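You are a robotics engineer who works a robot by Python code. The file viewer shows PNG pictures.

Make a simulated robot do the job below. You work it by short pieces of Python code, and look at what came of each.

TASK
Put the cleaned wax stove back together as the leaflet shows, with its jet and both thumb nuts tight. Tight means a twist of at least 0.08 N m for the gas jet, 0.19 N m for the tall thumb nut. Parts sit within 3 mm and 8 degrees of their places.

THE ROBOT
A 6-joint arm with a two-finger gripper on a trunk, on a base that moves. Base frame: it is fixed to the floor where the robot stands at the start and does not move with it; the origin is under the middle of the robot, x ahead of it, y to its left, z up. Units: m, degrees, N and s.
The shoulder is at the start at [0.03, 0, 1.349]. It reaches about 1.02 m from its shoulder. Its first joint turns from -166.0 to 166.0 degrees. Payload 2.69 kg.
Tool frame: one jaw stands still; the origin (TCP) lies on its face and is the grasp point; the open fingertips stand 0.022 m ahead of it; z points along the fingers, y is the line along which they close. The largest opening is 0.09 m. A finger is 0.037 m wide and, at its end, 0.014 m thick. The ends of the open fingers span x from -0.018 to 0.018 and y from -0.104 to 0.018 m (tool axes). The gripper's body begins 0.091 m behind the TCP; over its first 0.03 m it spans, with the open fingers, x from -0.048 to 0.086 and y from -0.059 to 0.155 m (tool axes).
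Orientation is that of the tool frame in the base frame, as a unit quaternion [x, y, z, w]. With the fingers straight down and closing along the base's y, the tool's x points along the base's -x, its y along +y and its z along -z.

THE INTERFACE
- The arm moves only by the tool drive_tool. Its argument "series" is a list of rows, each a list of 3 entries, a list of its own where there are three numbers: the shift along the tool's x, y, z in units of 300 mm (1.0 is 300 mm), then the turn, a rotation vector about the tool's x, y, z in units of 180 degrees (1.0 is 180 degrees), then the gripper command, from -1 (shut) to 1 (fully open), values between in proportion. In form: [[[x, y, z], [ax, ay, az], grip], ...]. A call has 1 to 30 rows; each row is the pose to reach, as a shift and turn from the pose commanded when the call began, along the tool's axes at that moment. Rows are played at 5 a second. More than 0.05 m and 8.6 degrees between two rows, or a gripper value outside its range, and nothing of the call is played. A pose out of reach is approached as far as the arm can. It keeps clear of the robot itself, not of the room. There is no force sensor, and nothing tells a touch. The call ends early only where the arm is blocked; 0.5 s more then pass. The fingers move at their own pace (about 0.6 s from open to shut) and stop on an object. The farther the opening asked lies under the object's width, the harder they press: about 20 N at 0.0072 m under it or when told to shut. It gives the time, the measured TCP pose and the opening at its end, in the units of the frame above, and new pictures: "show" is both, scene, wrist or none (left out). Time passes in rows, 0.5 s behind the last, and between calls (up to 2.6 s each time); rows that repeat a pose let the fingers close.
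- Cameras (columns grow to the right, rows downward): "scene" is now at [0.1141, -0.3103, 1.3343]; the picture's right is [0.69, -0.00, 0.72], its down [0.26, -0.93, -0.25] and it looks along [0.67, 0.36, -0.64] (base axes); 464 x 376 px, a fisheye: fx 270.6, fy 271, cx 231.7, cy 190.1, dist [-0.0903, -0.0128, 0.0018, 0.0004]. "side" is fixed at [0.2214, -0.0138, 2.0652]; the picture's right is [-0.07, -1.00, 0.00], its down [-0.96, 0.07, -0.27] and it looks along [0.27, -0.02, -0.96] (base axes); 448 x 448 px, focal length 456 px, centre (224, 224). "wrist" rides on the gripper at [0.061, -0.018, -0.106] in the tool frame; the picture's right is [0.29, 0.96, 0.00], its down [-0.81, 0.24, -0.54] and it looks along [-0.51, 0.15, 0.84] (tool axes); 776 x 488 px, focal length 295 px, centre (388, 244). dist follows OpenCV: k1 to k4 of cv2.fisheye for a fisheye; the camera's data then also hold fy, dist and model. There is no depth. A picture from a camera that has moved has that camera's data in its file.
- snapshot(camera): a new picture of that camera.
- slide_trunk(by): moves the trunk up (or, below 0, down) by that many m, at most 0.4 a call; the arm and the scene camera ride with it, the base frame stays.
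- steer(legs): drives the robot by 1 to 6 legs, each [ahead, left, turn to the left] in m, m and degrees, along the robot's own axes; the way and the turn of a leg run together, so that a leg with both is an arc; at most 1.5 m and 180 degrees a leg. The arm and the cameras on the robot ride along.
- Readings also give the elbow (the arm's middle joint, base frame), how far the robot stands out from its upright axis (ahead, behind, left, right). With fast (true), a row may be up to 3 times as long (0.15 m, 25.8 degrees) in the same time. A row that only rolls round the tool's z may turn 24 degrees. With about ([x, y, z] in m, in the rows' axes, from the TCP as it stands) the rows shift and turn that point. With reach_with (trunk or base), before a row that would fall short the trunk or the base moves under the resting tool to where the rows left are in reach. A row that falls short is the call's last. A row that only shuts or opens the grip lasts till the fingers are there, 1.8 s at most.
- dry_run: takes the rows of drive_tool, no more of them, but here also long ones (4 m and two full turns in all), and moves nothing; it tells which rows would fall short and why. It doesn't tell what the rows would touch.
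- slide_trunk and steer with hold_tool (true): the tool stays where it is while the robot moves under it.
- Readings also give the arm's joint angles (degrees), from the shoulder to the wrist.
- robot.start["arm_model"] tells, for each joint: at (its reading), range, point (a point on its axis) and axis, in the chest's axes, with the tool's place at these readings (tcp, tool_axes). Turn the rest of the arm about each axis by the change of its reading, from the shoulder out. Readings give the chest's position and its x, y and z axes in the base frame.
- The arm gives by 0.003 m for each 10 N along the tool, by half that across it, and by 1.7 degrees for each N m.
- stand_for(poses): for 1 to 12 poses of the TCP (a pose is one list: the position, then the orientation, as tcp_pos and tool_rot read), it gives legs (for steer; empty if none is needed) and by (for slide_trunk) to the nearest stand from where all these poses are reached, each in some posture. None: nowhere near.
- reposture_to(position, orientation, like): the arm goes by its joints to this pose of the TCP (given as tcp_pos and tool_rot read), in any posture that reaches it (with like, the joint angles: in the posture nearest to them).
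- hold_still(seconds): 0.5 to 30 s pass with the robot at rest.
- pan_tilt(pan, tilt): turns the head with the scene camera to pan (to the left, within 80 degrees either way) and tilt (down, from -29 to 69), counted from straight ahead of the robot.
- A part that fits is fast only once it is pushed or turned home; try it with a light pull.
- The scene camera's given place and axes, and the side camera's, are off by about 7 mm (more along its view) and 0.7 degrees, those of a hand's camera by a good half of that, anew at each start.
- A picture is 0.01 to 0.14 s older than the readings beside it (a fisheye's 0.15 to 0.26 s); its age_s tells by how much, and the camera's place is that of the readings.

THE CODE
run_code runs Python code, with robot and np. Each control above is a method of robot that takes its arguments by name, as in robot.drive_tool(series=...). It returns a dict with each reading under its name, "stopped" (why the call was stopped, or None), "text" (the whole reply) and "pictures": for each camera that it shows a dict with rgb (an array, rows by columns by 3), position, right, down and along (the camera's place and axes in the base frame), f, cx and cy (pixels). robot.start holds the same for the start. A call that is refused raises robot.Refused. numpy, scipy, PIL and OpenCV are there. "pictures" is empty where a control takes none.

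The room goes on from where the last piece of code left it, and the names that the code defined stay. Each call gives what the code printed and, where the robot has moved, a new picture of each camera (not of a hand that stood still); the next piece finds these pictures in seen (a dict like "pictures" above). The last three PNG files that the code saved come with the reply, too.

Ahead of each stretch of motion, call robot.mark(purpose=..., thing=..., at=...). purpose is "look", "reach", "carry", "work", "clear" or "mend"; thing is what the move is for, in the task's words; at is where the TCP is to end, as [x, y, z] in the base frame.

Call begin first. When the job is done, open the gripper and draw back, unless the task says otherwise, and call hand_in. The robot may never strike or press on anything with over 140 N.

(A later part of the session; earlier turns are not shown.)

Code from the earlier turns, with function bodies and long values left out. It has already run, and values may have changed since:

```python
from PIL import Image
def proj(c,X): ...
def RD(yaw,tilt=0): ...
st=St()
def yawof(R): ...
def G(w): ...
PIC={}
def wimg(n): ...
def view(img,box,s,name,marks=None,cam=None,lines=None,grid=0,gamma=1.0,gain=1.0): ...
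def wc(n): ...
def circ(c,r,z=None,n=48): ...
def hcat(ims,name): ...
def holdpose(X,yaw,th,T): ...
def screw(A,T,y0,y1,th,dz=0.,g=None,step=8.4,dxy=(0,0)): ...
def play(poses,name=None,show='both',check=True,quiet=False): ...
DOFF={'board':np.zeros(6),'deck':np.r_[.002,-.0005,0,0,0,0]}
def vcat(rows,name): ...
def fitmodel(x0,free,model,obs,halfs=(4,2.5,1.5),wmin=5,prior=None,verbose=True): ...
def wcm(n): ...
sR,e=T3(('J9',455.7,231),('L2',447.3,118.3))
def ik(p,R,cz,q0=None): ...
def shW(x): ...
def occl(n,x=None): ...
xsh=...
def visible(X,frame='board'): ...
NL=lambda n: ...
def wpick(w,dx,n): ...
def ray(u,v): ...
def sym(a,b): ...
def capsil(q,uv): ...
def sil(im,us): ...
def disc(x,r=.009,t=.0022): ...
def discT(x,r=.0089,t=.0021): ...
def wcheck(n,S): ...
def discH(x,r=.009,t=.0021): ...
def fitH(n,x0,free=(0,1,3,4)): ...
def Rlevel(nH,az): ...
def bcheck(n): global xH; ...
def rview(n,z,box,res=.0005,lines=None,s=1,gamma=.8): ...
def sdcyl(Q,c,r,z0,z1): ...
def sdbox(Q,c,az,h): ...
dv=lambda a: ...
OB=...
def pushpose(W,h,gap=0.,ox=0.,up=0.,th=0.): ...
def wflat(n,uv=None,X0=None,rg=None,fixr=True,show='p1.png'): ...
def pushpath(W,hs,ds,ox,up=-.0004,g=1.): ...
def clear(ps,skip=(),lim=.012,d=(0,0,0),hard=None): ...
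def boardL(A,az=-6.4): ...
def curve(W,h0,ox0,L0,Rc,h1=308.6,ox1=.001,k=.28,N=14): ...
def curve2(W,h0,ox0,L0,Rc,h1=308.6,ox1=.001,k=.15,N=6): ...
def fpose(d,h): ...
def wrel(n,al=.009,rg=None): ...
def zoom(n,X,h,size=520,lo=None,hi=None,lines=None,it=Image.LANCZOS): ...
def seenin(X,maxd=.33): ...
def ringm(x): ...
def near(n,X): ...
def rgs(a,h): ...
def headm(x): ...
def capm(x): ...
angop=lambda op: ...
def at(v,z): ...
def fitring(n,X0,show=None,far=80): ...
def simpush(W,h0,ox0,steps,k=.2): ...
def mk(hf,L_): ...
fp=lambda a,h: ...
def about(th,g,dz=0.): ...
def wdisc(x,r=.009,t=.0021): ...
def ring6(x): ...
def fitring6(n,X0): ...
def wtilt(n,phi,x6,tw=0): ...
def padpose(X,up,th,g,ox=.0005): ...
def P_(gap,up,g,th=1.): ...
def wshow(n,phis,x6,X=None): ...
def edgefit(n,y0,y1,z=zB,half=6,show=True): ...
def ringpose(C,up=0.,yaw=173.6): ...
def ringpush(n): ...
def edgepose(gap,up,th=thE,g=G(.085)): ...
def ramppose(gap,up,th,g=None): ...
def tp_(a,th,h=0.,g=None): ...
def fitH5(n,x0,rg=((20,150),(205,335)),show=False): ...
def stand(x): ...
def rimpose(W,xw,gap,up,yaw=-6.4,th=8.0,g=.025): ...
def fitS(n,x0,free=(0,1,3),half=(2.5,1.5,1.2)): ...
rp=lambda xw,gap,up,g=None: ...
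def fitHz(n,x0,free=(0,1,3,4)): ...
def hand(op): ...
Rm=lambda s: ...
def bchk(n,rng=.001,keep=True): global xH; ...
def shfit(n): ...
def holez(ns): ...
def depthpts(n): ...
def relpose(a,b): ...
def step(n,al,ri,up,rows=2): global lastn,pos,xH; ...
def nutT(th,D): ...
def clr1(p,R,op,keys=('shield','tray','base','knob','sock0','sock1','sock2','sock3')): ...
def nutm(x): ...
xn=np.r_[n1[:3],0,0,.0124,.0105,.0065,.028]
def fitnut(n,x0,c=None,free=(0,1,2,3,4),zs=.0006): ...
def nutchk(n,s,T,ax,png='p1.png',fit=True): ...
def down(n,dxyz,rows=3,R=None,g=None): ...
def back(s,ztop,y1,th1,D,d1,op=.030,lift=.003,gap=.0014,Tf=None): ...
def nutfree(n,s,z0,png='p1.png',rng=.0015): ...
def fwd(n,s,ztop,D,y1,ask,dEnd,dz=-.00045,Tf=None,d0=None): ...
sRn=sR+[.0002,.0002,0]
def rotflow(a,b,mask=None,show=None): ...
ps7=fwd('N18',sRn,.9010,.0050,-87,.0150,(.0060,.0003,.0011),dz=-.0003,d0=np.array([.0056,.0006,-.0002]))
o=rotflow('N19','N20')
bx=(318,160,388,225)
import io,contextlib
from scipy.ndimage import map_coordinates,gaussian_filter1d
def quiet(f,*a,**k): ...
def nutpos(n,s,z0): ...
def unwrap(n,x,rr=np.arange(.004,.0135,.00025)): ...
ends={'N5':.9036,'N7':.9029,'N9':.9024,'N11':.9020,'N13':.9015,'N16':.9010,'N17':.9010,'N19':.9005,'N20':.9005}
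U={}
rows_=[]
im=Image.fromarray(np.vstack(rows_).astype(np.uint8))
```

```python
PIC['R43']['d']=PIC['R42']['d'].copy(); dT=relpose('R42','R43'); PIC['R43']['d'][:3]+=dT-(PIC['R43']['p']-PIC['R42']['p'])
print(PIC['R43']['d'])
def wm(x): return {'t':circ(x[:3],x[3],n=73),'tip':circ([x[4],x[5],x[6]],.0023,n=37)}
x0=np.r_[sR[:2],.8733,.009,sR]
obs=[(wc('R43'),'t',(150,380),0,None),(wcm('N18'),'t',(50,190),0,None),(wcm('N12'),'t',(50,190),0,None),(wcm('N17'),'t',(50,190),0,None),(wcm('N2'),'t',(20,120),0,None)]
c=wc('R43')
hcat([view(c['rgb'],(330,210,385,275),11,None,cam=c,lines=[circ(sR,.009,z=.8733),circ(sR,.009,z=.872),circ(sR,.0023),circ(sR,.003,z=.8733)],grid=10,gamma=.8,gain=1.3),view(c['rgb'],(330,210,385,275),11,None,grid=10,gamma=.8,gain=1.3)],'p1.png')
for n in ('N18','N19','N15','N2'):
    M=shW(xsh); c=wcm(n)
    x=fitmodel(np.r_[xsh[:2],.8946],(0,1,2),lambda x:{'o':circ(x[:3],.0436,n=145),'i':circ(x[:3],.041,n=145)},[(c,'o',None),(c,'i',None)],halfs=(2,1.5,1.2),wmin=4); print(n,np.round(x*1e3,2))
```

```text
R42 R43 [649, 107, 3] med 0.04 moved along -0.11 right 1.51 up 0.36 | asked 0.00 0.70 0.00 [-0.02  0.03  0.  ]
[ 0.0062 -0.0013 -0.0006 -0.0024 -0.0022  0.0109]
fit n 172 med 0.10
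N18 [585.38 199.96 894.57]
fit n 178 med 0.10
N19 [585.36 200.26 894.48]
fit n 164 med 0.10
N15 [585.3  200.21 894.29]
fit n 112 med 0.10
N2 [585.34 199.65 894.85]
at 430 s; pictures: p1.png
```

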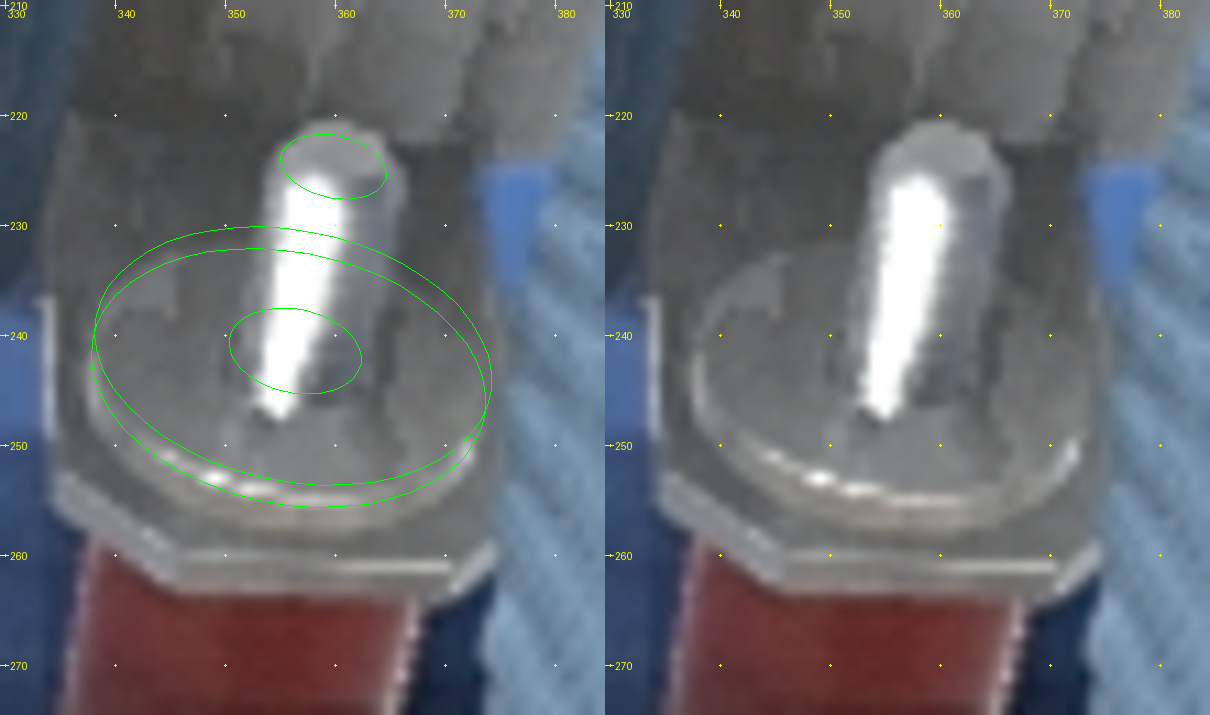

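```python
ps=back(sRn,.9005,82,26,.0042,np.array([.0054,.0007,-.0002]))[1:]
clear(ps,skip=('n1','sR'),d=(.005,0,.0003))
play(ps,'N21')
DOFF['deck']=PIC['N14']['d'].copy(); DOFF['deck'][5]=np.radians(.7)
xq=nutfree('N21',sR,.9005)
def phase(n,s,z):
    x=nutpos(n,s,z); u=unwrap(n,x); h=np.log(u+5); h=h-gaussian_filter1d(h,14,axis=1,mode='wrap'); s_=h[16:30].mean(0)
    a=np.radians(np.arange(0,360,.5)); z_=gaussian_filter1d((s_*np.cos(24*a)),40,mode='wrap')+1j*gaussian_filter1d((s_*np.sin(24*a)),40,mode='wrap')
    return z_
def dphase(a,b,s,z):
    za,zb2=phase(a,s,z),phase(b,s,z); c=(zb2*np.conj(za)).sum(); return round(float(np.degrees(np.angle(c))/24),2),round(float(abs(c)/np.sqrt((abs(za)**2).sum()*(abs(zb2)**2).sum())),2)
for a,b in (('N6','N8'),('N8','N10'),('N10','N12'),('N12','N14'),('N14','N18'),('N18','N21'),('N7','N9'),('N9','N11'),('N11','N13'),('N13','N16'),('N16','N19')): print(a,b,dphase(a,b,sRn,.9015))
```

```text
22 rows; fix-shield 3.8@20, mov-shield 6.6@21
t 435.1 tcp [0.5749 0.1347 0.9158] yaw 81.9 err mm [ 5.3 -2.3 -0.6] rot err [-0.04  0.07 -0.15] open 0.0294 J [-21.7, 49.7, 0.0, 64.7, 12.6, 88.3, -63.1] chestz 1.0202 stop None
N21 edges 70 med 0.10 d mm [5.53 0.15 0.25] deg [-0.13  0.01  0.78]
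scores [54, 53, 53, 53]
fit n 82 med 0.26
nut top [0.33 0.3 ] z 0.9009 in tool [ -0.59 -12.75  11.35] tip z 0.8969
N6 N8 (-1.17, 0.89)
N8 N10 (-1.11, 0.9)
N10 N12 (-2.8, 0.92)
N12 N14 (-4.03, 0.97)
N14 N18 (-0.82, 0.88)
N18 N21 (-4.94, 0.82)
N7 N9 (-1.21, 0.99)
N9 N11 (-2.64, 0.99)
N11 N13 (-4.35, 0.96)
N13 N16 (-1.72, 0.99)
N16 N19 (-4.3, 0.96)
at 435 s; pictures: scene, wrist, side, p1.png
```

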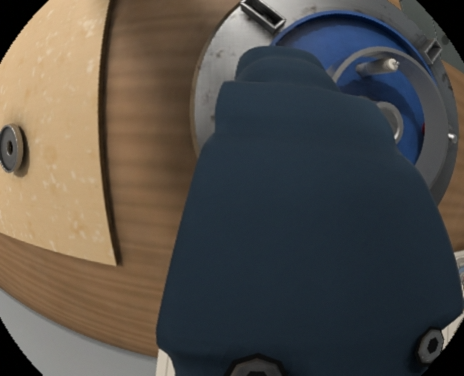

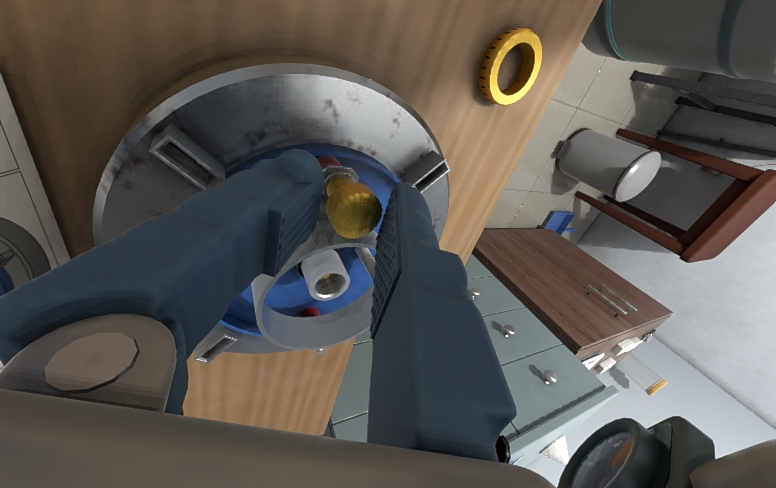

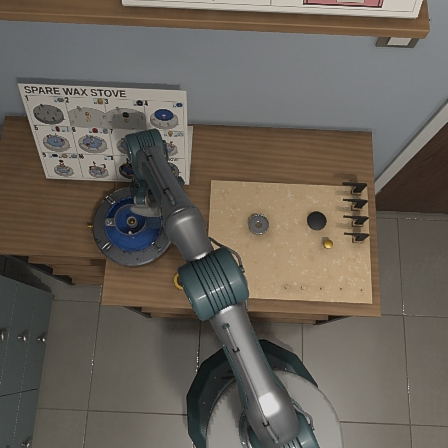

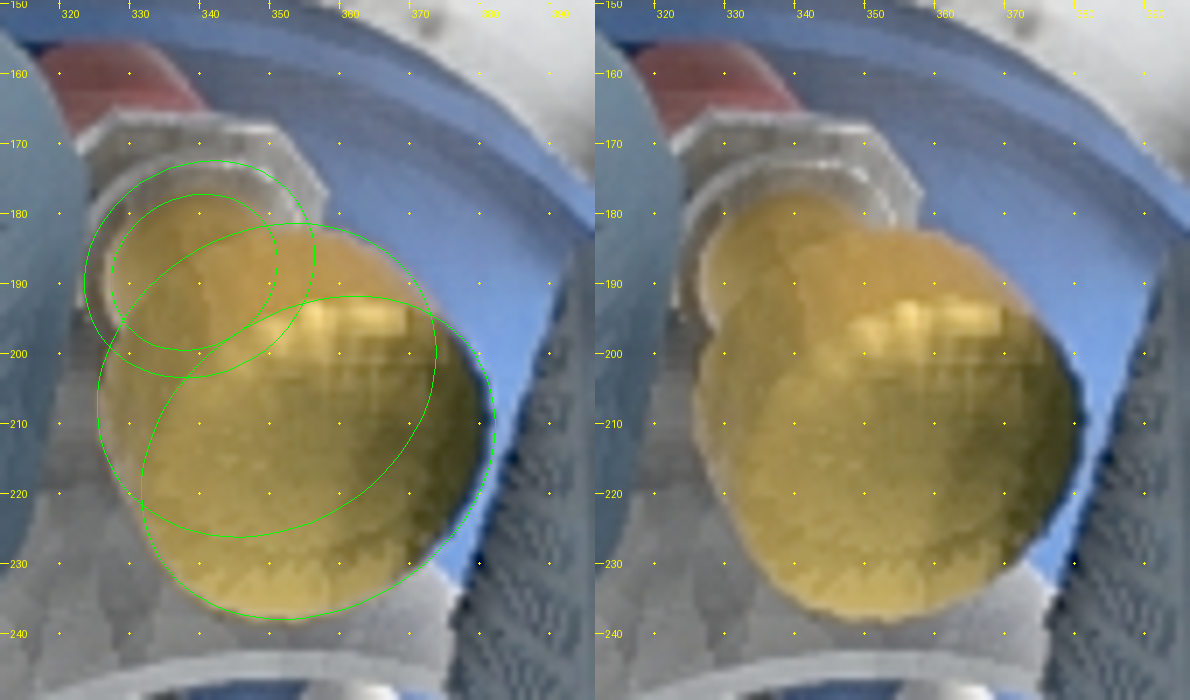

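```python
ps8=fwd('N21',sRn,.9006,.0046,-87,.0150,(.0060,.0003,.0011),dz=-.0003,d0=np.array([.0055,.0003,.0001]))
play(ps8[:14],'N22')
DOFF['deck']=PIC['N15']['d'].copy()
xq=nutfree('N22',sR,.9004)
print('N15->N22',dphase('N15','N22',sRn,.9010),'if it followed:',round(dphase('N14','N21',sRn,.901)[0],2))
```

```text
t 438.4 tcp [0.5798 0.1395 0.9166] yaw -6.7 err mm [ 3.4 -2.4  1.4] rot err [-0.29  0.15 -0.16] open 0.0234 J [-17.9, 32.3, 0.0, 97.6, 34.6, 44.2, 0.7] chestz 1.0211 stop None
N22 edges 167 med 0.12 d mm [5.17 0.38 0.44] deg [0.04 0.18 0.95]
scores [127, 126, 125, 125]
fit n 57 med 0.10
nut top [0.02 0.  ] z 0.9005 in tool [ -0.4  -11.67  11.16] tip z 0.8958
N15->N22 (-6.12, 0.98) if it followed: -5.82
at 438 s; pictures: scene, wrist, side, p1.png
```

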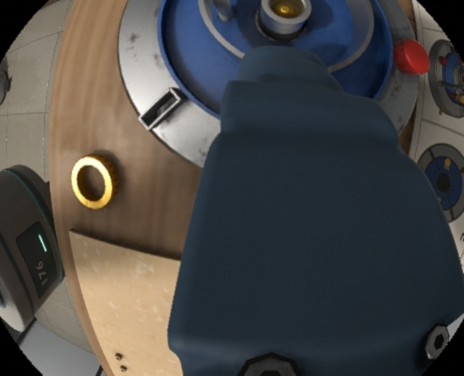

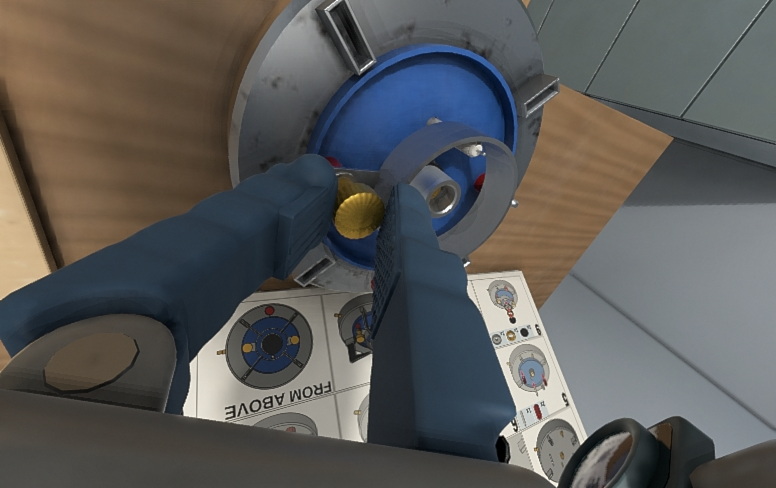

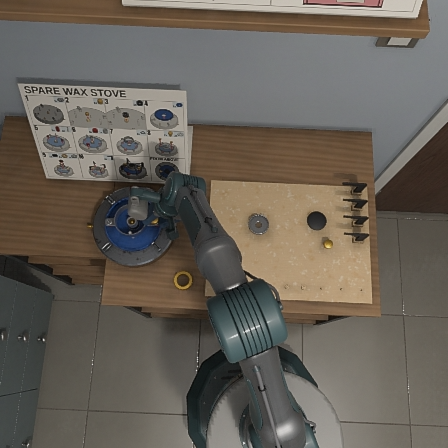

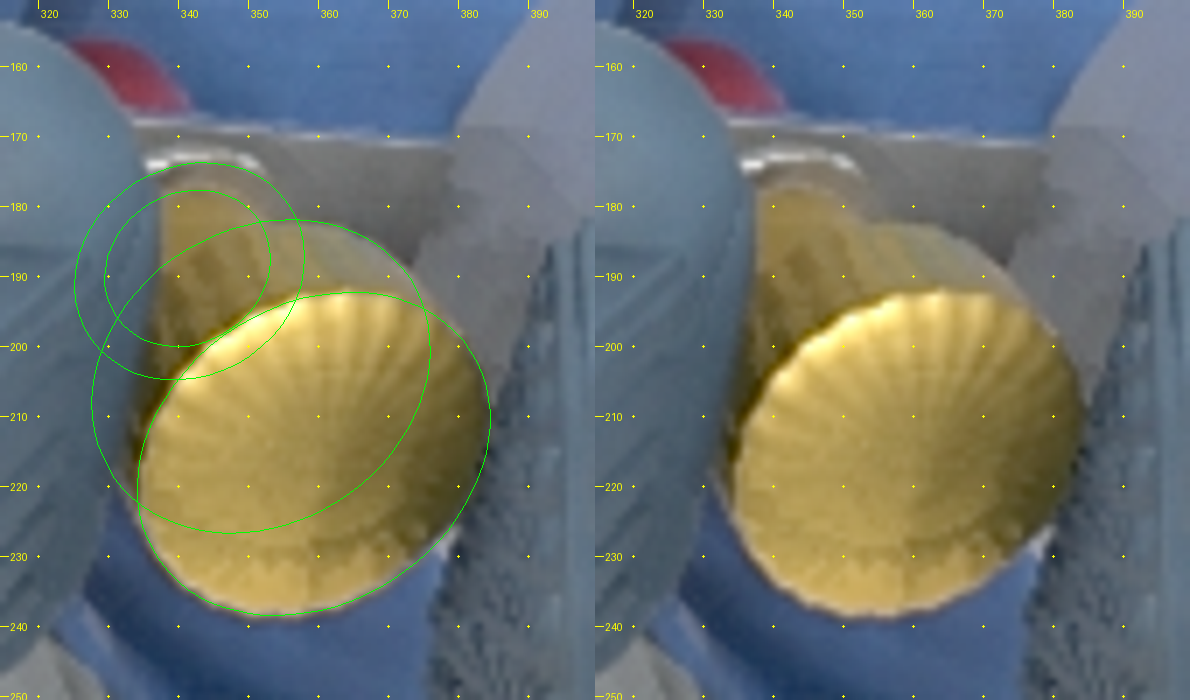

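```python
play(ps8[14:],'N23')
DOFF['deck']=PIC['N19']['d'].copy()
xq=nutfree('N23',sR,.9002)
print('N16->N23',dphase('N16','N23',sRn,.9005),'N19->N23',dphase('N19','N23',sRn,.9004))
o=rotflow('N19','N23')
```

```text
t 440.8 tcp [0.5843 0.1352 0.9151] yaw -87.2 err mm [ 3.4 -1.6  0.6] rot err [-0.48 -0.02 -0.2 ] open 0.0234 J [-30.9, 27.7, 0.0, 106.0, -29.1, 26.0, 142.1] chestz 1.0212 stop None
N23 edges 67 med 0.10 d mm [5.92 0.91 1.86] deg [-0.03  0.06  0.85]
scores [53, 53, 52, 52]
fit n 56 med 0.25
nut top [0.25 0.24] z 0.9003 in tool [ -0.49 -11.81  12.22] tip z 0.8966
N16->N23 (-4.9, 0.97) N19->N23 (-0.68, 0.99)
N19 N23 room 550 med 0.04 mm [-0.    0.34 -0.02] deg [-0.404 -0.112 -0.138]
N19 N23 deck 97 med 0.21 mm [-0.11  0.44 -0.  ] deg [-0.403 -0.113 -0.078]
at 441 s; pictures: scene, wrist, side, p1.png
```

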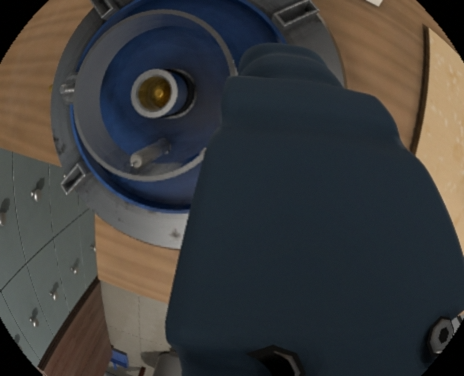

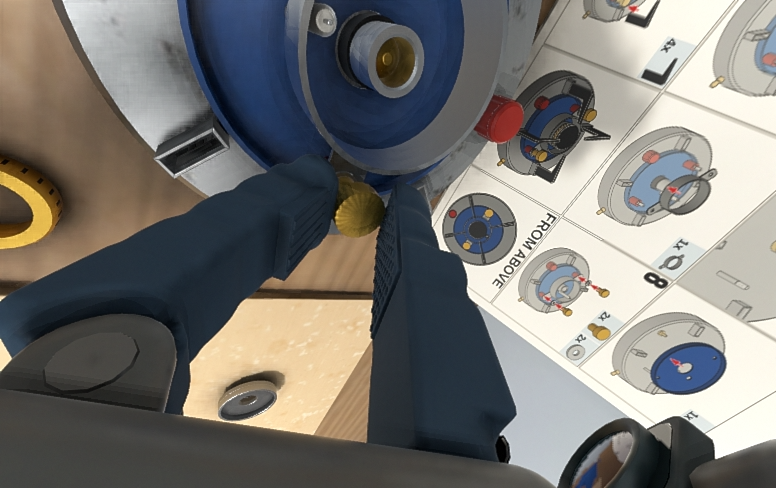

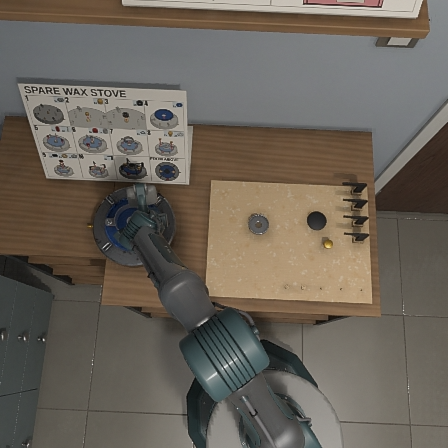

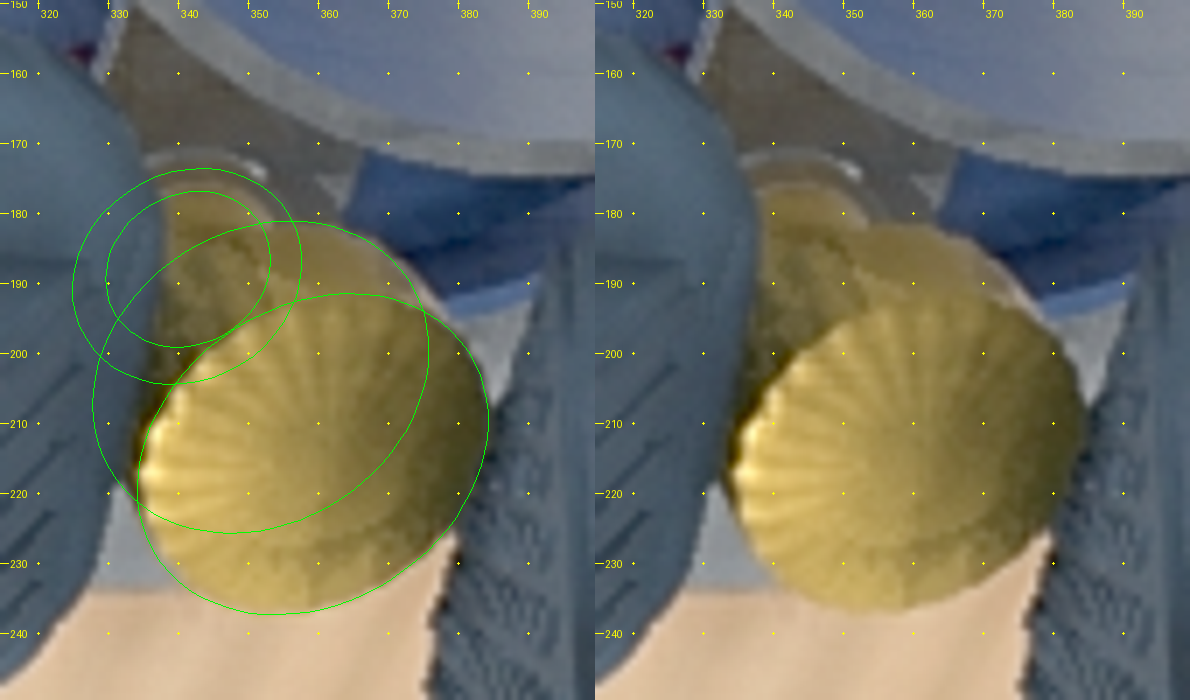

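```python
def nutrel(n,s,z0):
    c=wcm(n)
    xr_=fitmodel(np.r_[.58533,.2001,.8945],(0,1),lambda x:{'o':circ(x[:3],.0436,n=289),'i':circ(x[:3],.041,n=289)},[(c,'o',None),(c,'i',None)],halfs=(2,1.5,1.2),wmin=4,verbose=False)
    x=fitmodel(np.r_[s[:2],z0,0,0,.0122,xn[6:]],(0,1),lambda x:{'t':circ(x[:3],.0122,n=145)},[(c,'t',(0,360),0,2)],halfs=(3,2,1.5),wmin=3,verbose=False)
    v=c['position']-x[:3]; h=v[:2]/np.linalg.norm(v[:2]); e=(x[:2]-s[:2])-(xr_[:2]-[.58533,.2001])
    return z0-(e@h)*v[2]/np.linalg.norm(v[:2]), e[0]*h[1]-e[1]*h[0]
for grp in (('N6','N8','N10','N12','N14','N18','N21'),('N5','N7','N9','N11','N13','N16','N17','N19','N20','N23'),('N15','N22')):
    print([(n,*np.round(np.array(nutrel(n,sRn,.9015))*1e3,2).tolist()) for n in grp])
```

```text
[('N6', 904.05, -0.22), ('N8', 902.77, -0.57), ('N10', 902.68, -0.14), ('N12', 902.19, -0.47), ('N14', 901.55, -0.42), ('N18', 901.13, -0.46), ('N21', 900.95, -0.28)]
[('N5', 903.79, 0.55), ('N7', 903.36, 0.34), ('N9', 902.5, 0.43), ('N11', 902.18, 0.54), ('N13', 901.55, 0.38), ('N16', 901.08, 0.34), ('N17', 901.07, 0.31), ('N19', 900.71, 0.27), ('N20', 900.68, 0.27), ('N23', 900.07, 0.19)]
[('N15', 901.5, 0.04), ('N22', 900.44, 0.04)]
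at 441 s; pictures: none, as the robot has not moved
```

```python
ps=back(sRn,.9002,82,27,.0038,np.array([.0055,.0005,0]))
clear(ps,skip=('n1','sR'),d=(.005,0,.0003))
play(ps,'N24')
DOFF['deck']=PIC['N21']['d'].copy()
xq=nutfree('N24',sR,.9002); print(nutrel('N24',sRn,.9005),dphase('N21','N24',sRn,.9005))
```

```text
23 rows; fix-shield 3.7@21, mov-shield 6.4@22
t 446.1 tcp [0.5758 0.1358 0.9164] yaw 82.0 err mm [ 5.8 -1.4  0.2] rot err [ 0.08  0.04 -0.02] open 0.0302 J [-21.6, 50.6, 0.0, 63.5, 13.0, 89.6, -63.3] chestz 1.021 stop None
N24 edges 74 med 0.11 d mm [ 6.08  1.28 -0.19] deg [-0.07 -0.01  0.74]
scores [60, 60, 59, 59]
fit n 83 med 0.27
nut top [0.39 0.31] z 0.9004 in tool [  0.77 -12.25  11.28] tip z 0.8964
(np.float64(0.9005731632187947), np.float64(-0.0002609604026988284)) (-0.11, 0.84)
at 446 s; pictures: scene, wrist, side, p1.png
```

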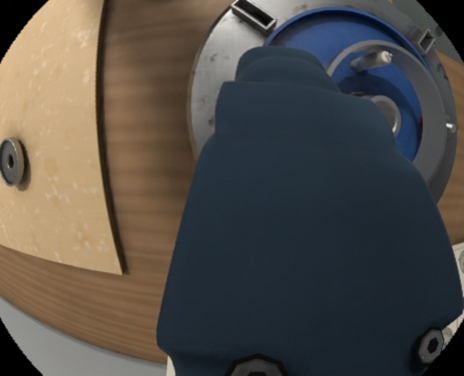

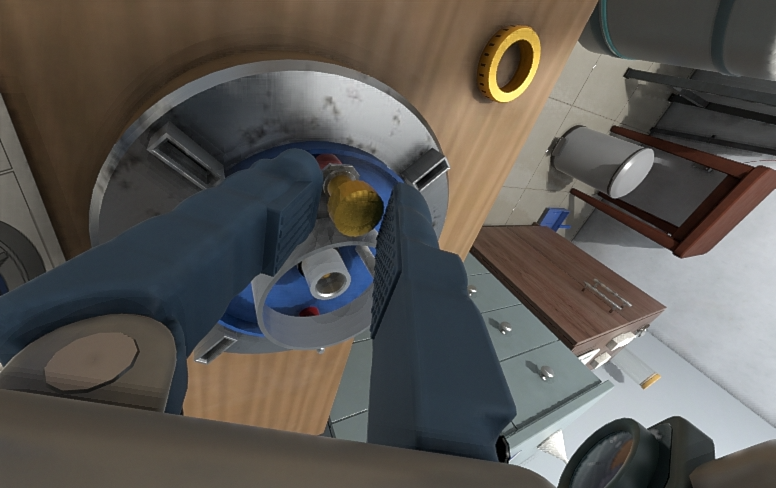

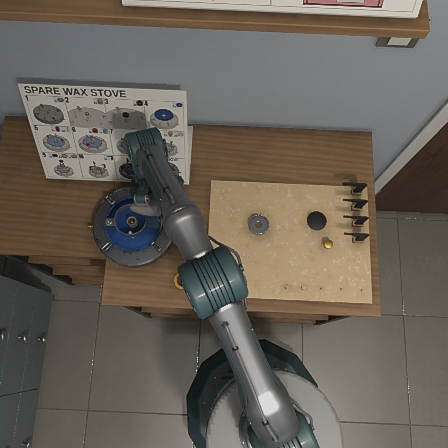

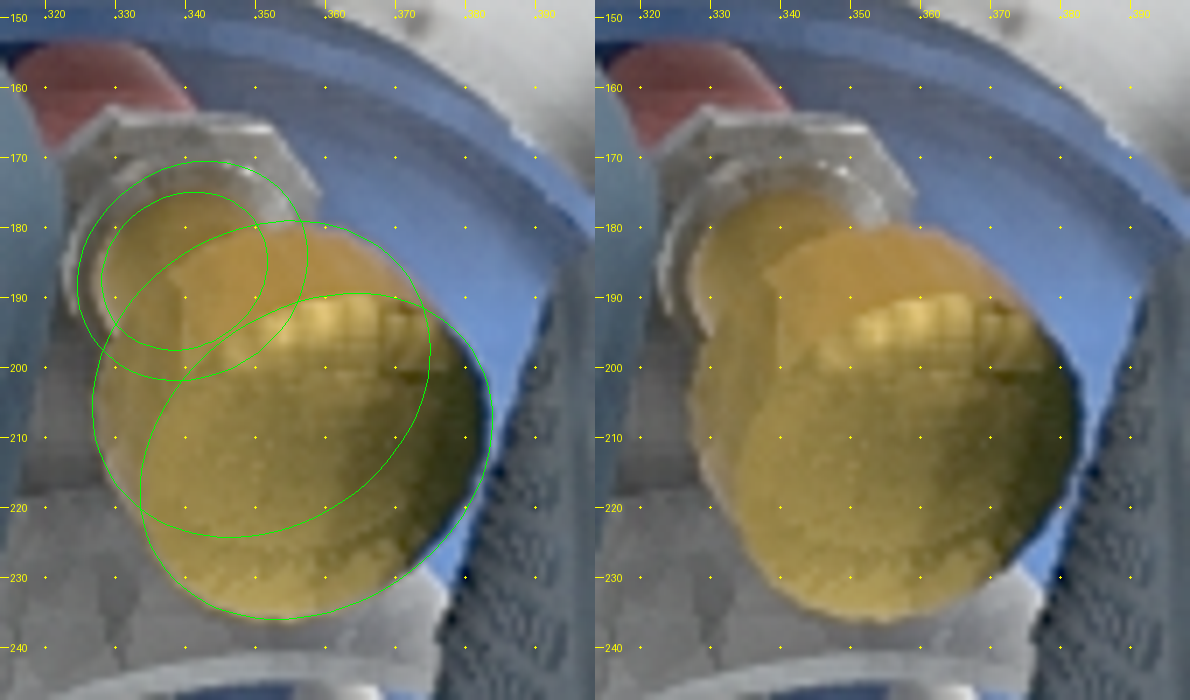

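```python
ps9=fwd('N24',sRn,.9003,.0044,-90,.0150,(.0060,.0005,.0013),dz=-.0003,d0=np.array([.0059,.0009,-.0001]))
print([round(yawof(q[1]),1) for q in ps9])
play(ps9[:14],'N25')
DOFF['deck']=PIC['N22']['d'].copy()
xq=nutfree('N25',sR,.9001)
print('N22->N25',dphase('N22','N25',sRn,.9003),nutrel('N25',sRn,.9003))
```

```text
[82.0, 82.0, 82.0, 73.8, 65.6, 57.4, 49.2, 41.0, 32.9, 24.7, 16.5, 8.3, 0.1, -8.1, -16.3, -24.5, -32.7, -40.9, -49.0, -57.2, -65.4, -73.6, -81.8, -90.0]
t 449.7 tcp [0.5806 0.139  0.9146] yaw -8.2 err mm [ 4.3 -2.1 -0.3] rot err [-0.2   0.1  -0.14] open 0.0239 J [-17.7, 32.0, 0.0, 98.7, 36.5, 42.8, 0.1] chestz 1.0204 stop None
N25 edges 162 med 0.11 d mm [ 6.28  1.06 -0.23] deg [-0.04  0.18  0.83]
scores [127, 127, 127, 126]
fit n 56 med 0.17
nut top [0.04 0.03] z 0.9002 in tool [  0.45 -11.53  10.33] tip z 0.8950
N22->N25 (0.55, 0.96) (np.float64(0.899848121255309), np.float64(0.00046465390844940027))
at 450 s; pictures: scene, wrist, side, p1.png
```

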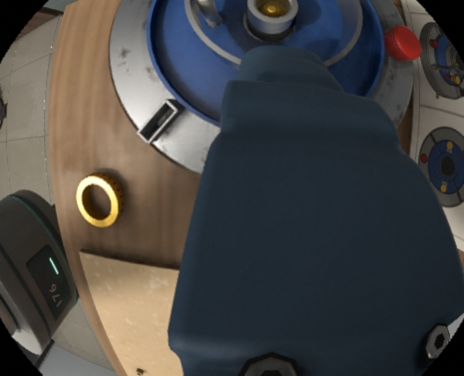

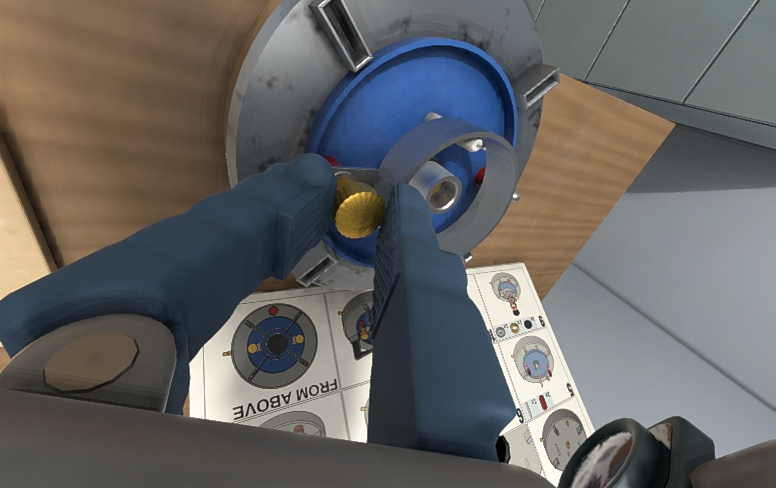

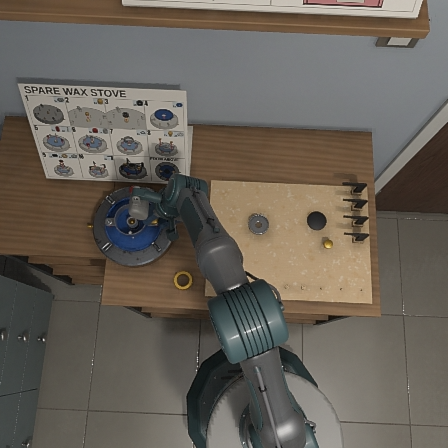

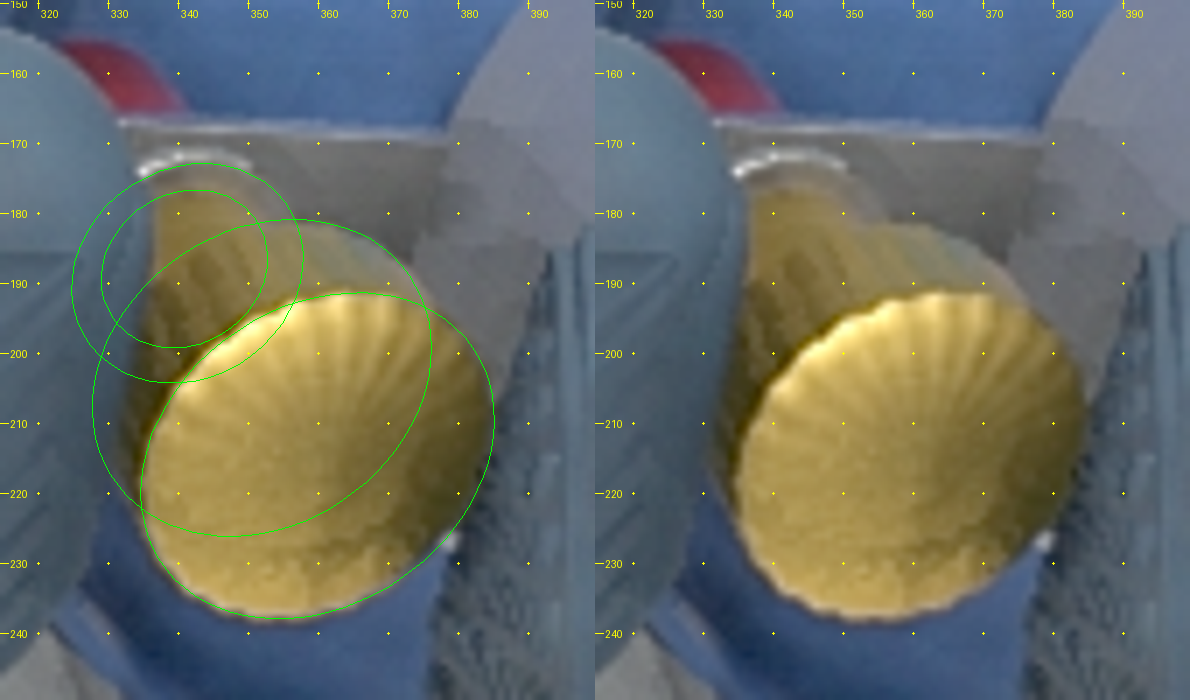

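```python
play([(p+[0,0,.0006],R,g) for p,R,g in ps9[14:]],'N26')
DOFF['deck']=PIC['N23']['d'].copy()
xq=nutfree('N26',sR,.8998)
print('N23->N26',dphase('N23','N26',sRn,.9000),nutrel('N26',sRn,.9000))
o=rotflow('N23','N26')
```

```text
t 452.2 tcp [0.5842 0.134  0.9168] yaw -90.2 err mm [ 3.7 -2.3  2.1] rot err [-0.38 -0.07 -0.17] open 0.023 J [-31.6, 27.6, 0.0, 106.5, -33.8, 26.3, 149.8] chestz 1.0195 stop None
N26 edges 78 med 0.13 d mm [ 5.56 -0.07  1.8 ] deg [-0.03  0.    0.71]
scores [56, 55, 55, 53]
fit n 57 med 0.23
nut top [0.22 0.17] z 0.8998 in tool [  0.6  -11.62  12.82] tip z 0.8969
N23->N26 (2.56, 0.98) (np.float64(0.8993740088986489), np.float64(-4.392987254759847e-05))
N23 N26 room 539 med 0.12 mm [-0.49 -0.93  0.13] deg [ 0.12  -0.241 -0.004]
N23 N26 deck 104 med 0.24 mm [-0.57 -0.77  0.05] deg [ 0.12  -0.241  0.044]
at 452 s; pictures: scene, wrist, side, p1.png
```

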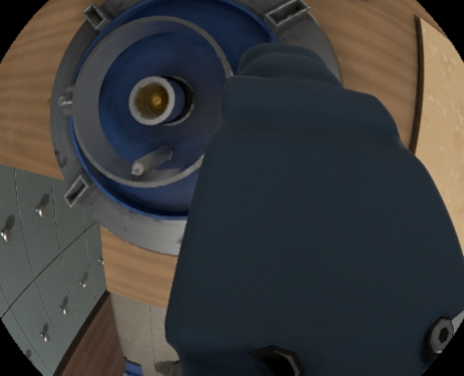

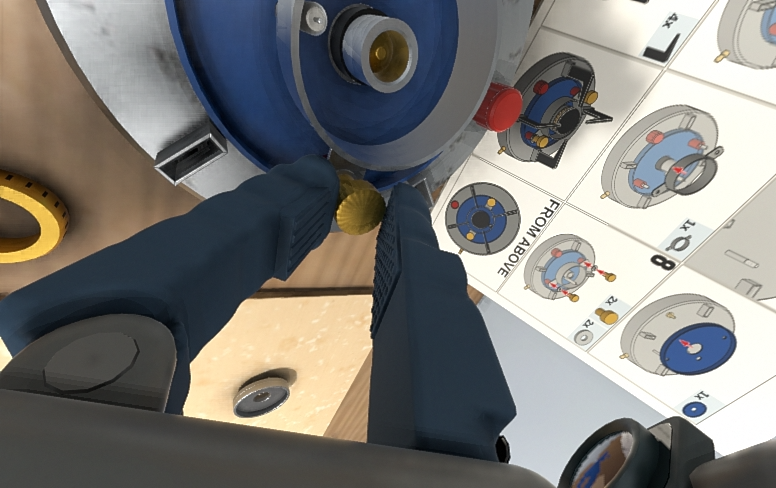

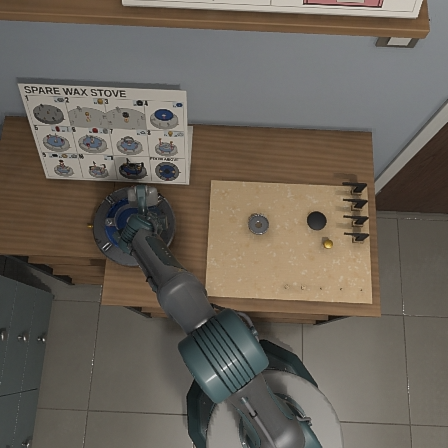

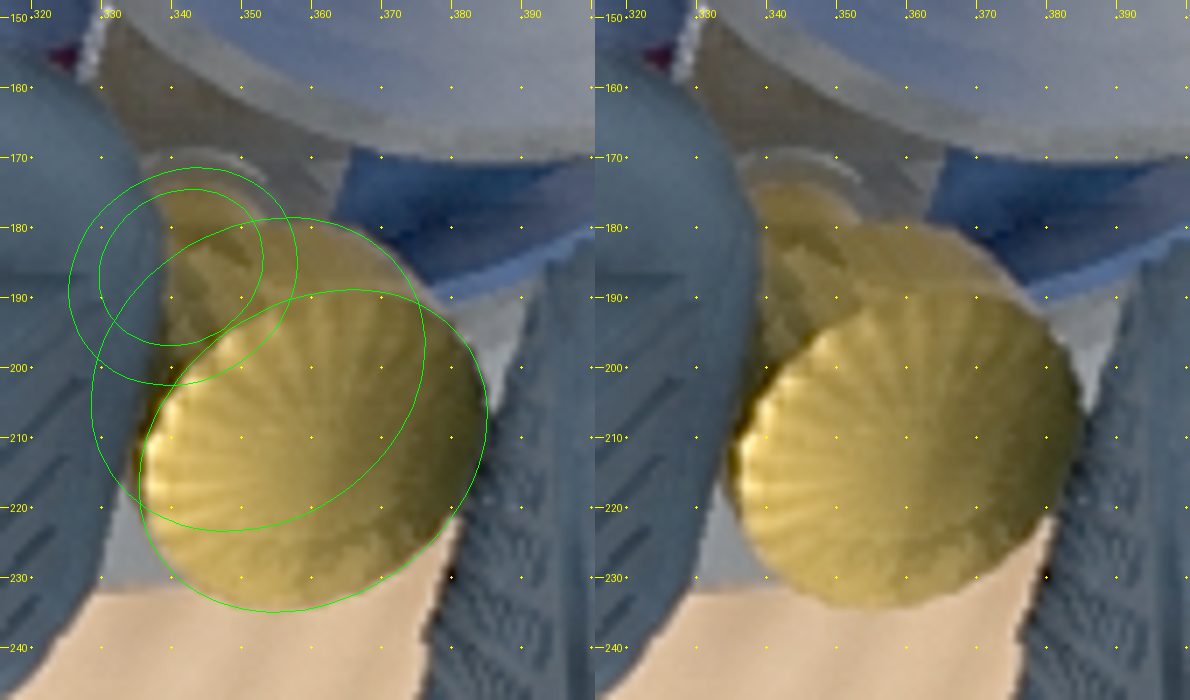

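```python
def deepT(th,D,dx): return nutT(th,D)+[dx,0,0]
for th,D,dx in ((8,.014,0),(8,.014,.005),(8,.014,.008),(12,.0115,.005),(12,.0115,.008),(15,.0105,.008)):
    o_=[]
    for y in range(-55,-136,-10):
        p,R=holdpose([sRn[0],sRn[1],.8997],y,th,deepT(th,D,dx)); c1=clr1(p,R,.024,('shield','tray')); o_.append('%d:%.0f/%.0f'%(y,c1['fix'],c1['mov']))
    print(th,D,dx,' '.join(o_),ik(p,R,1.02,np.array([-30,30,0,100,-10,40,160]))[0])
```

```text
8 0.014 0 -55:-5/18 -65:-4/15 -75:-2/10 -85:1/6 -95:5/1 -105:9/-2 -115:12/-3 -125:16/-5 -135:19/-8 [-28.  37.   0.  87.  -9.  54. 169.]
8 0.014 0.005 -55:-3/21 -65:-1/19 -75:3/14 -85:6/10 -95:10/5 -105:13/1 -115:16/-2 -125:19/-3 -135:22/-5 [-28.  37.   0.  88.  -9.  54. 169.]
8 0.014 0.008 -55:-2/23 -65:2/20 -75:6/16 -85:9/12 -95:13/8 -105:16/4 -115:18/1 -125:21/-3 -135:23/-3 [-28.  36.   0.  89.  -9.  53. 169.]
12 0.0115 0.005 -55:-1/22 -65:-0/19 -75:3/14 -85:6/10 -95:10/5 -105:13/1 -115:16/-2 -125:19/-3 -135:22/-6 [-30.  36.   0.  89. -14.  53. 173.]
12 0.0115 0.008 -55:-0/23 -65:2/20 -75:6/16 -85:9/12 -95:13/8 -105:16/4 -115:19/1 -125:21/-3 -135:23/-3 [-30.  36.   0.  90. -15.  52. 173.]
15 0.0105 0.008 -55:0/23 -65:2/20 -75:6/16 -85:9/12 -95:13/8 -105:16/4 -115:19/1 -125:21/-4 -135:24/-4 [-31.  35.   0.  90. -18.  52. 177.]
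at 452 s; pictures: none, as the robot has not moved
```

```python
def todeep(s,ztop,y1,th1,D1,dx1,d1,n=5,op=.031,gap=.0016,D0=.0032,Tf=None):
    Tf=Tf or deepT
    y0=yawof(st.R); th0=np.degrees(np.arcsin(st.R.apply([0,1,0])[2])); h=RD(y0).apply([0,1,0]); p0=st.p.copy()
    ps=[(p0+h*.0004+[0,0,.0004],st.R,G(op))]; A1=np.array([s[0],s[1],ztop])-d1
    for i in range(1,n+1):
        u=i/n; th=th0+(th1-th0)*min(1,u*1.25); y=y0+(y1-y0)*min(1,u*1.25); D=D0+(D1-D0)*u**1.5; dx=dx1*min(1,u*2.2)
        p,R=holdpose(A1,y,th,Tf(th,D,dx)); ps.append((p+RD(y).apply([0,gap,0]),R,G(op)))
    return ps
dd=np.array([.0058,.0003,.0008])
ps=todeep(sRn,.8997,-69,8,.0143,.008,dd)
OB['nR']=('c',sRn,.0124,.889,.8997); OB.pop('n1',None)
clear(ps[1:],skip=('sR',),d=dd,hard=0)
play(ps,'N27')
DOFF['deck']=PIC['N26']['d'].copy()
xq=nutfree('N27',sR,.8997)
```

```text
5 rows; fix-nR 1.3@3, fix-shield 3.7@3, mov-nR 4.4@4, mov-shield 11.7@0
t 454.0 tcp [0.5943 0.1317 0.9063] yaw -68.8 err mm [ 3.2 -2.1 -0.1] rot err [0.07 0.01 0.16] open 0.0309 J [-25.8, 34.6, 0.0, 91.3, -1.1, 46.1, 95.4] chestz 1.0193 stop None
N27 edges 103 med 0.12 d mm [6.89 1.3  0.41] deg [-0.01  0.02  1.09]
scores [84, 81, 74, 68]
fit n 87 med 0.22
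nut top [0.43 0.26] z 0.8995 in tool [  7.71 -15.23   5.28] tip z 0.8851
at 454 s; pictures: scene, wrist, side, p1.png
```

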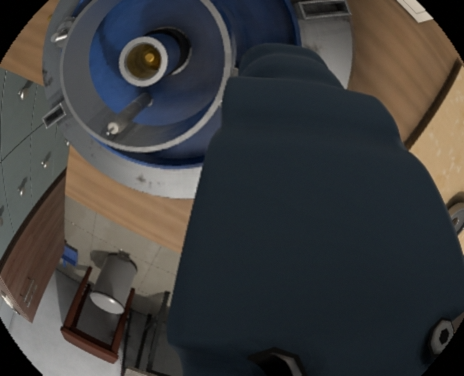

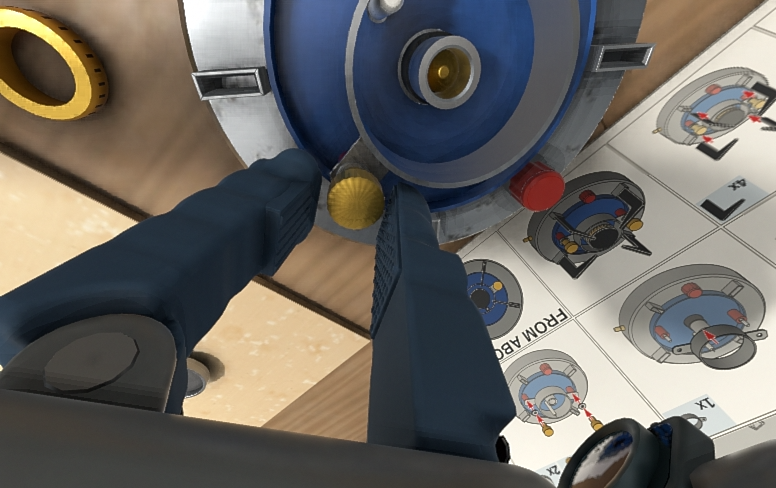

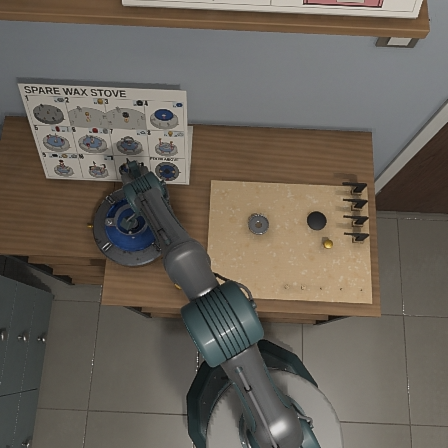

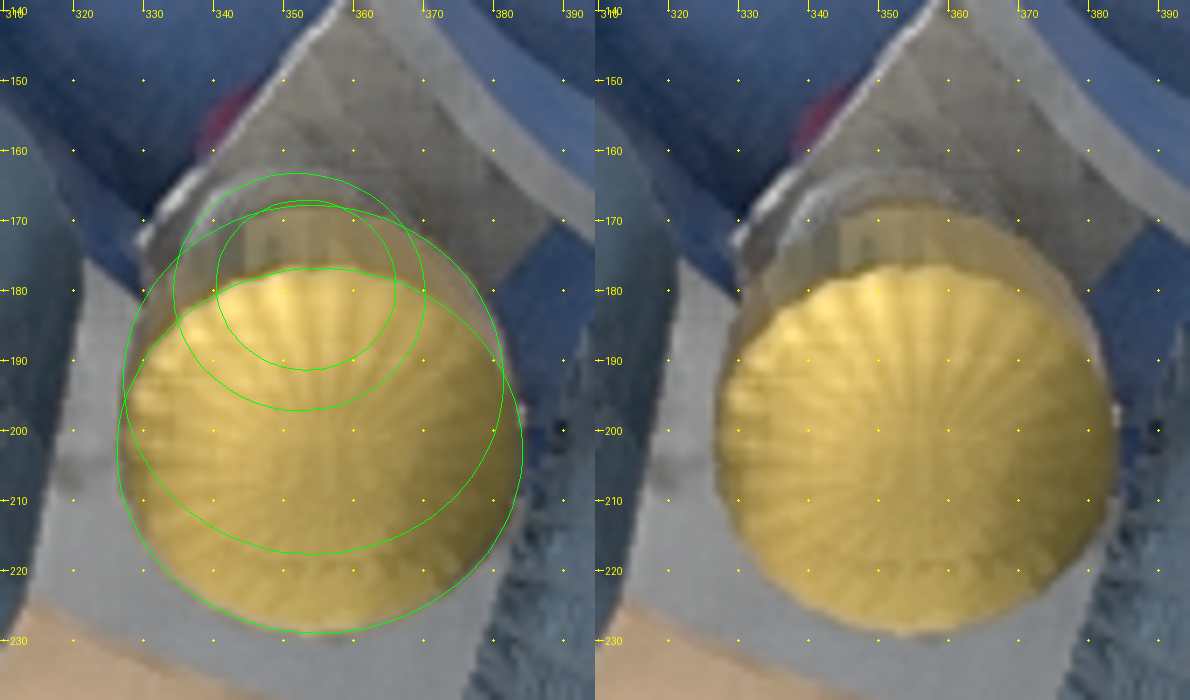

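```python
print('N26->N27 (no turn)',dphase('N26','N27',sRn,.8996))
Td=deepT(8,.0143,.008); d0=np.array([.0066,.001,.0005]); A=np.array([sRn[0]+.0002,sRn[1],.8996])-d0
p,R=holdpose(A,-69,8,Td)
play([(p,R,st.g),(p,R,G(.012)),(p,R,G(.012))]+screw(A,Td,-69,-106.5,8,dz=-.0005,g=G(.012),step=6.3,dxy=(.0004,.0004)),'N28')
xq=nutfree('N28',sR,.8996)
print('N27->N28',dphase('N27','N28',sRn,.8996),'N26->N28',dphase('N26','N28',sRn,.8996))
```

```text
N26->N27 (no turn) (0.79, 0.67)
t 456.6 tcp [0.5872 0.1224 0.9067] yaw -106.4 err mm [ 2.7 -2.8  0.6] rot err [-0.23  0.09  0.11] open 0.0243 J [-27.2, 34.6, 0.0, 91.4, -7.7, 48.6, 138.5] chestz 1.0194 stop None
N28 edges 143 med 0.10 d mm [ 6.17 -0.21 -0.22] deg [-0.02  0.09  0.96]
scores [116, 116, 115, 55]
fit n 66 med 0.31
nut top [0.13 0.07] z 0.8992 in tool [  8.8  -12.83   4.99] tip z 0.8841
N27->N28 (-0.49, 0.61) N26->N28 (2.15, 0.26)
at 457 s; pictures: scene, wrist, side, p1.png
```

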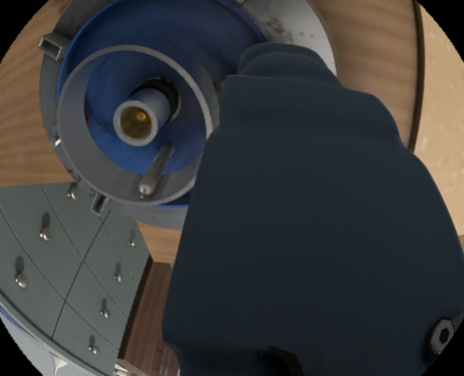

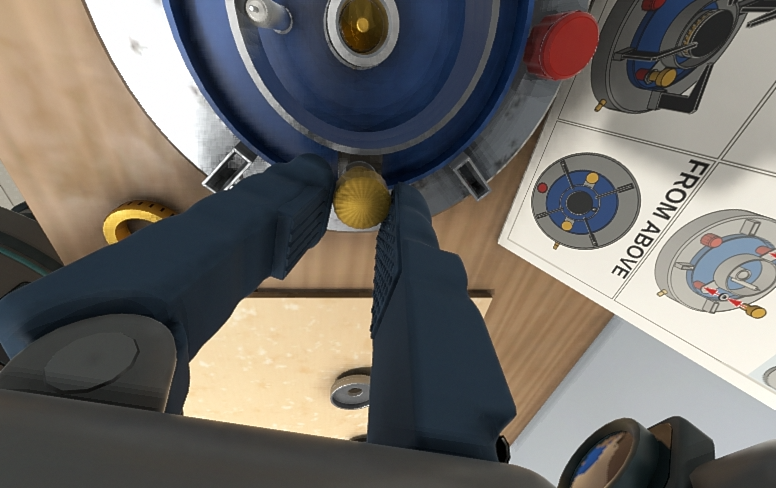

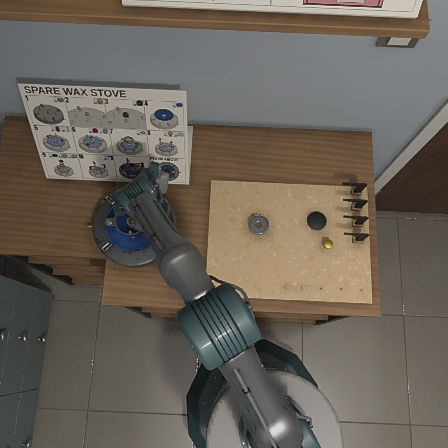

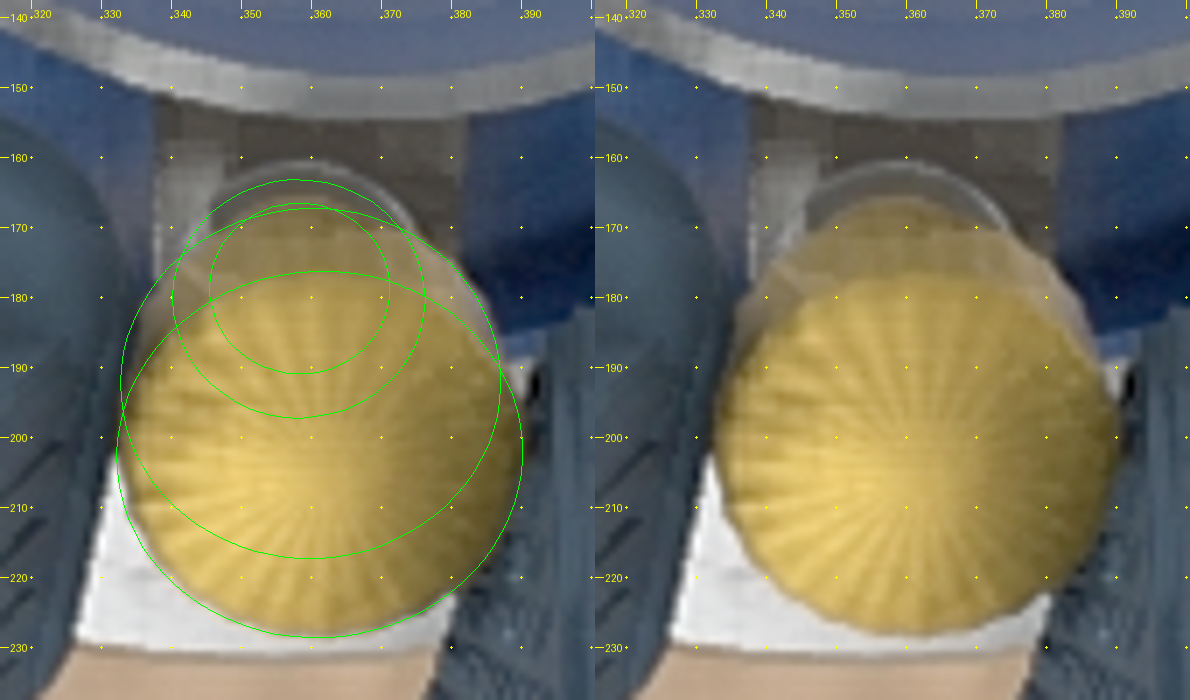

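```python
A2=st.p+st.R.apply(Td)
play(screw(A2,Td,-106.5,-111,8,g=G(.012),step=4.6),'N29',show='wrist')
DOFF['deck']=PIC['N28']['d'].copy()
xq=nutfree('N29',sR,.8994)
print('N28->N29',dphase('N28','N29',sRn,.8994))
o=rotflow('N28','N29')
def unw(names,s,z,png='p2.png'):
    rows_=[]
    for n in names:
        u=unwrap(n,nutpos(n,s,z)); h=np.log(u+5); h=h-gaussian_filter1d(h,14,axis=1,mode='wrap'); rows_.append(np.clip(128+h*1100,0,255)); rows_.append(np.zeros((2,720)))
    im=Image.fromarray(np.vstack(rows_).astype(np.uint8)); im.resize((1440,im.height*3),Image.BICUBIC).save(png)
unw(['N26','N27','N28','N29'],sRn,.8995)
```

```text
t 457.1 tcp [0.5883 0.1229 0.9064] yaw -110.8 err mm [ 4.7 -1.7  0.3] rot err [-0.36  0.4   0.23] open 0.0239 J [-27.3, 34.8, 0.0, 91.0, -7.8, 49.5, 143.0] chestz 1.0193 stop None
N29 edges 138 med 0.13 d mm [ 5.84 -0.35 -0.2 ] deg [0.04 0.17 1.13]
scores [110, 110, 109, 108]
fit n 67 med 0.24
nut top [0.05 0.07] z 0.8992 in tool [  9.01 -12.66   5.07] tip z 0.8841
N28->N29 (-2.49, 0.97)
N28 N29 room 345 med 0.23 mm [-0.07 -0.18 -0.57] deg [0.004 0.208 0.074]
N28 N29 deck 98 med 0.27 mm [ 0.09 -0.26 -0.48] deg [0.004 0.208 0.12 ]
at 457 s; pictures: scene, wrist, side, p1.png, p2.png
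```

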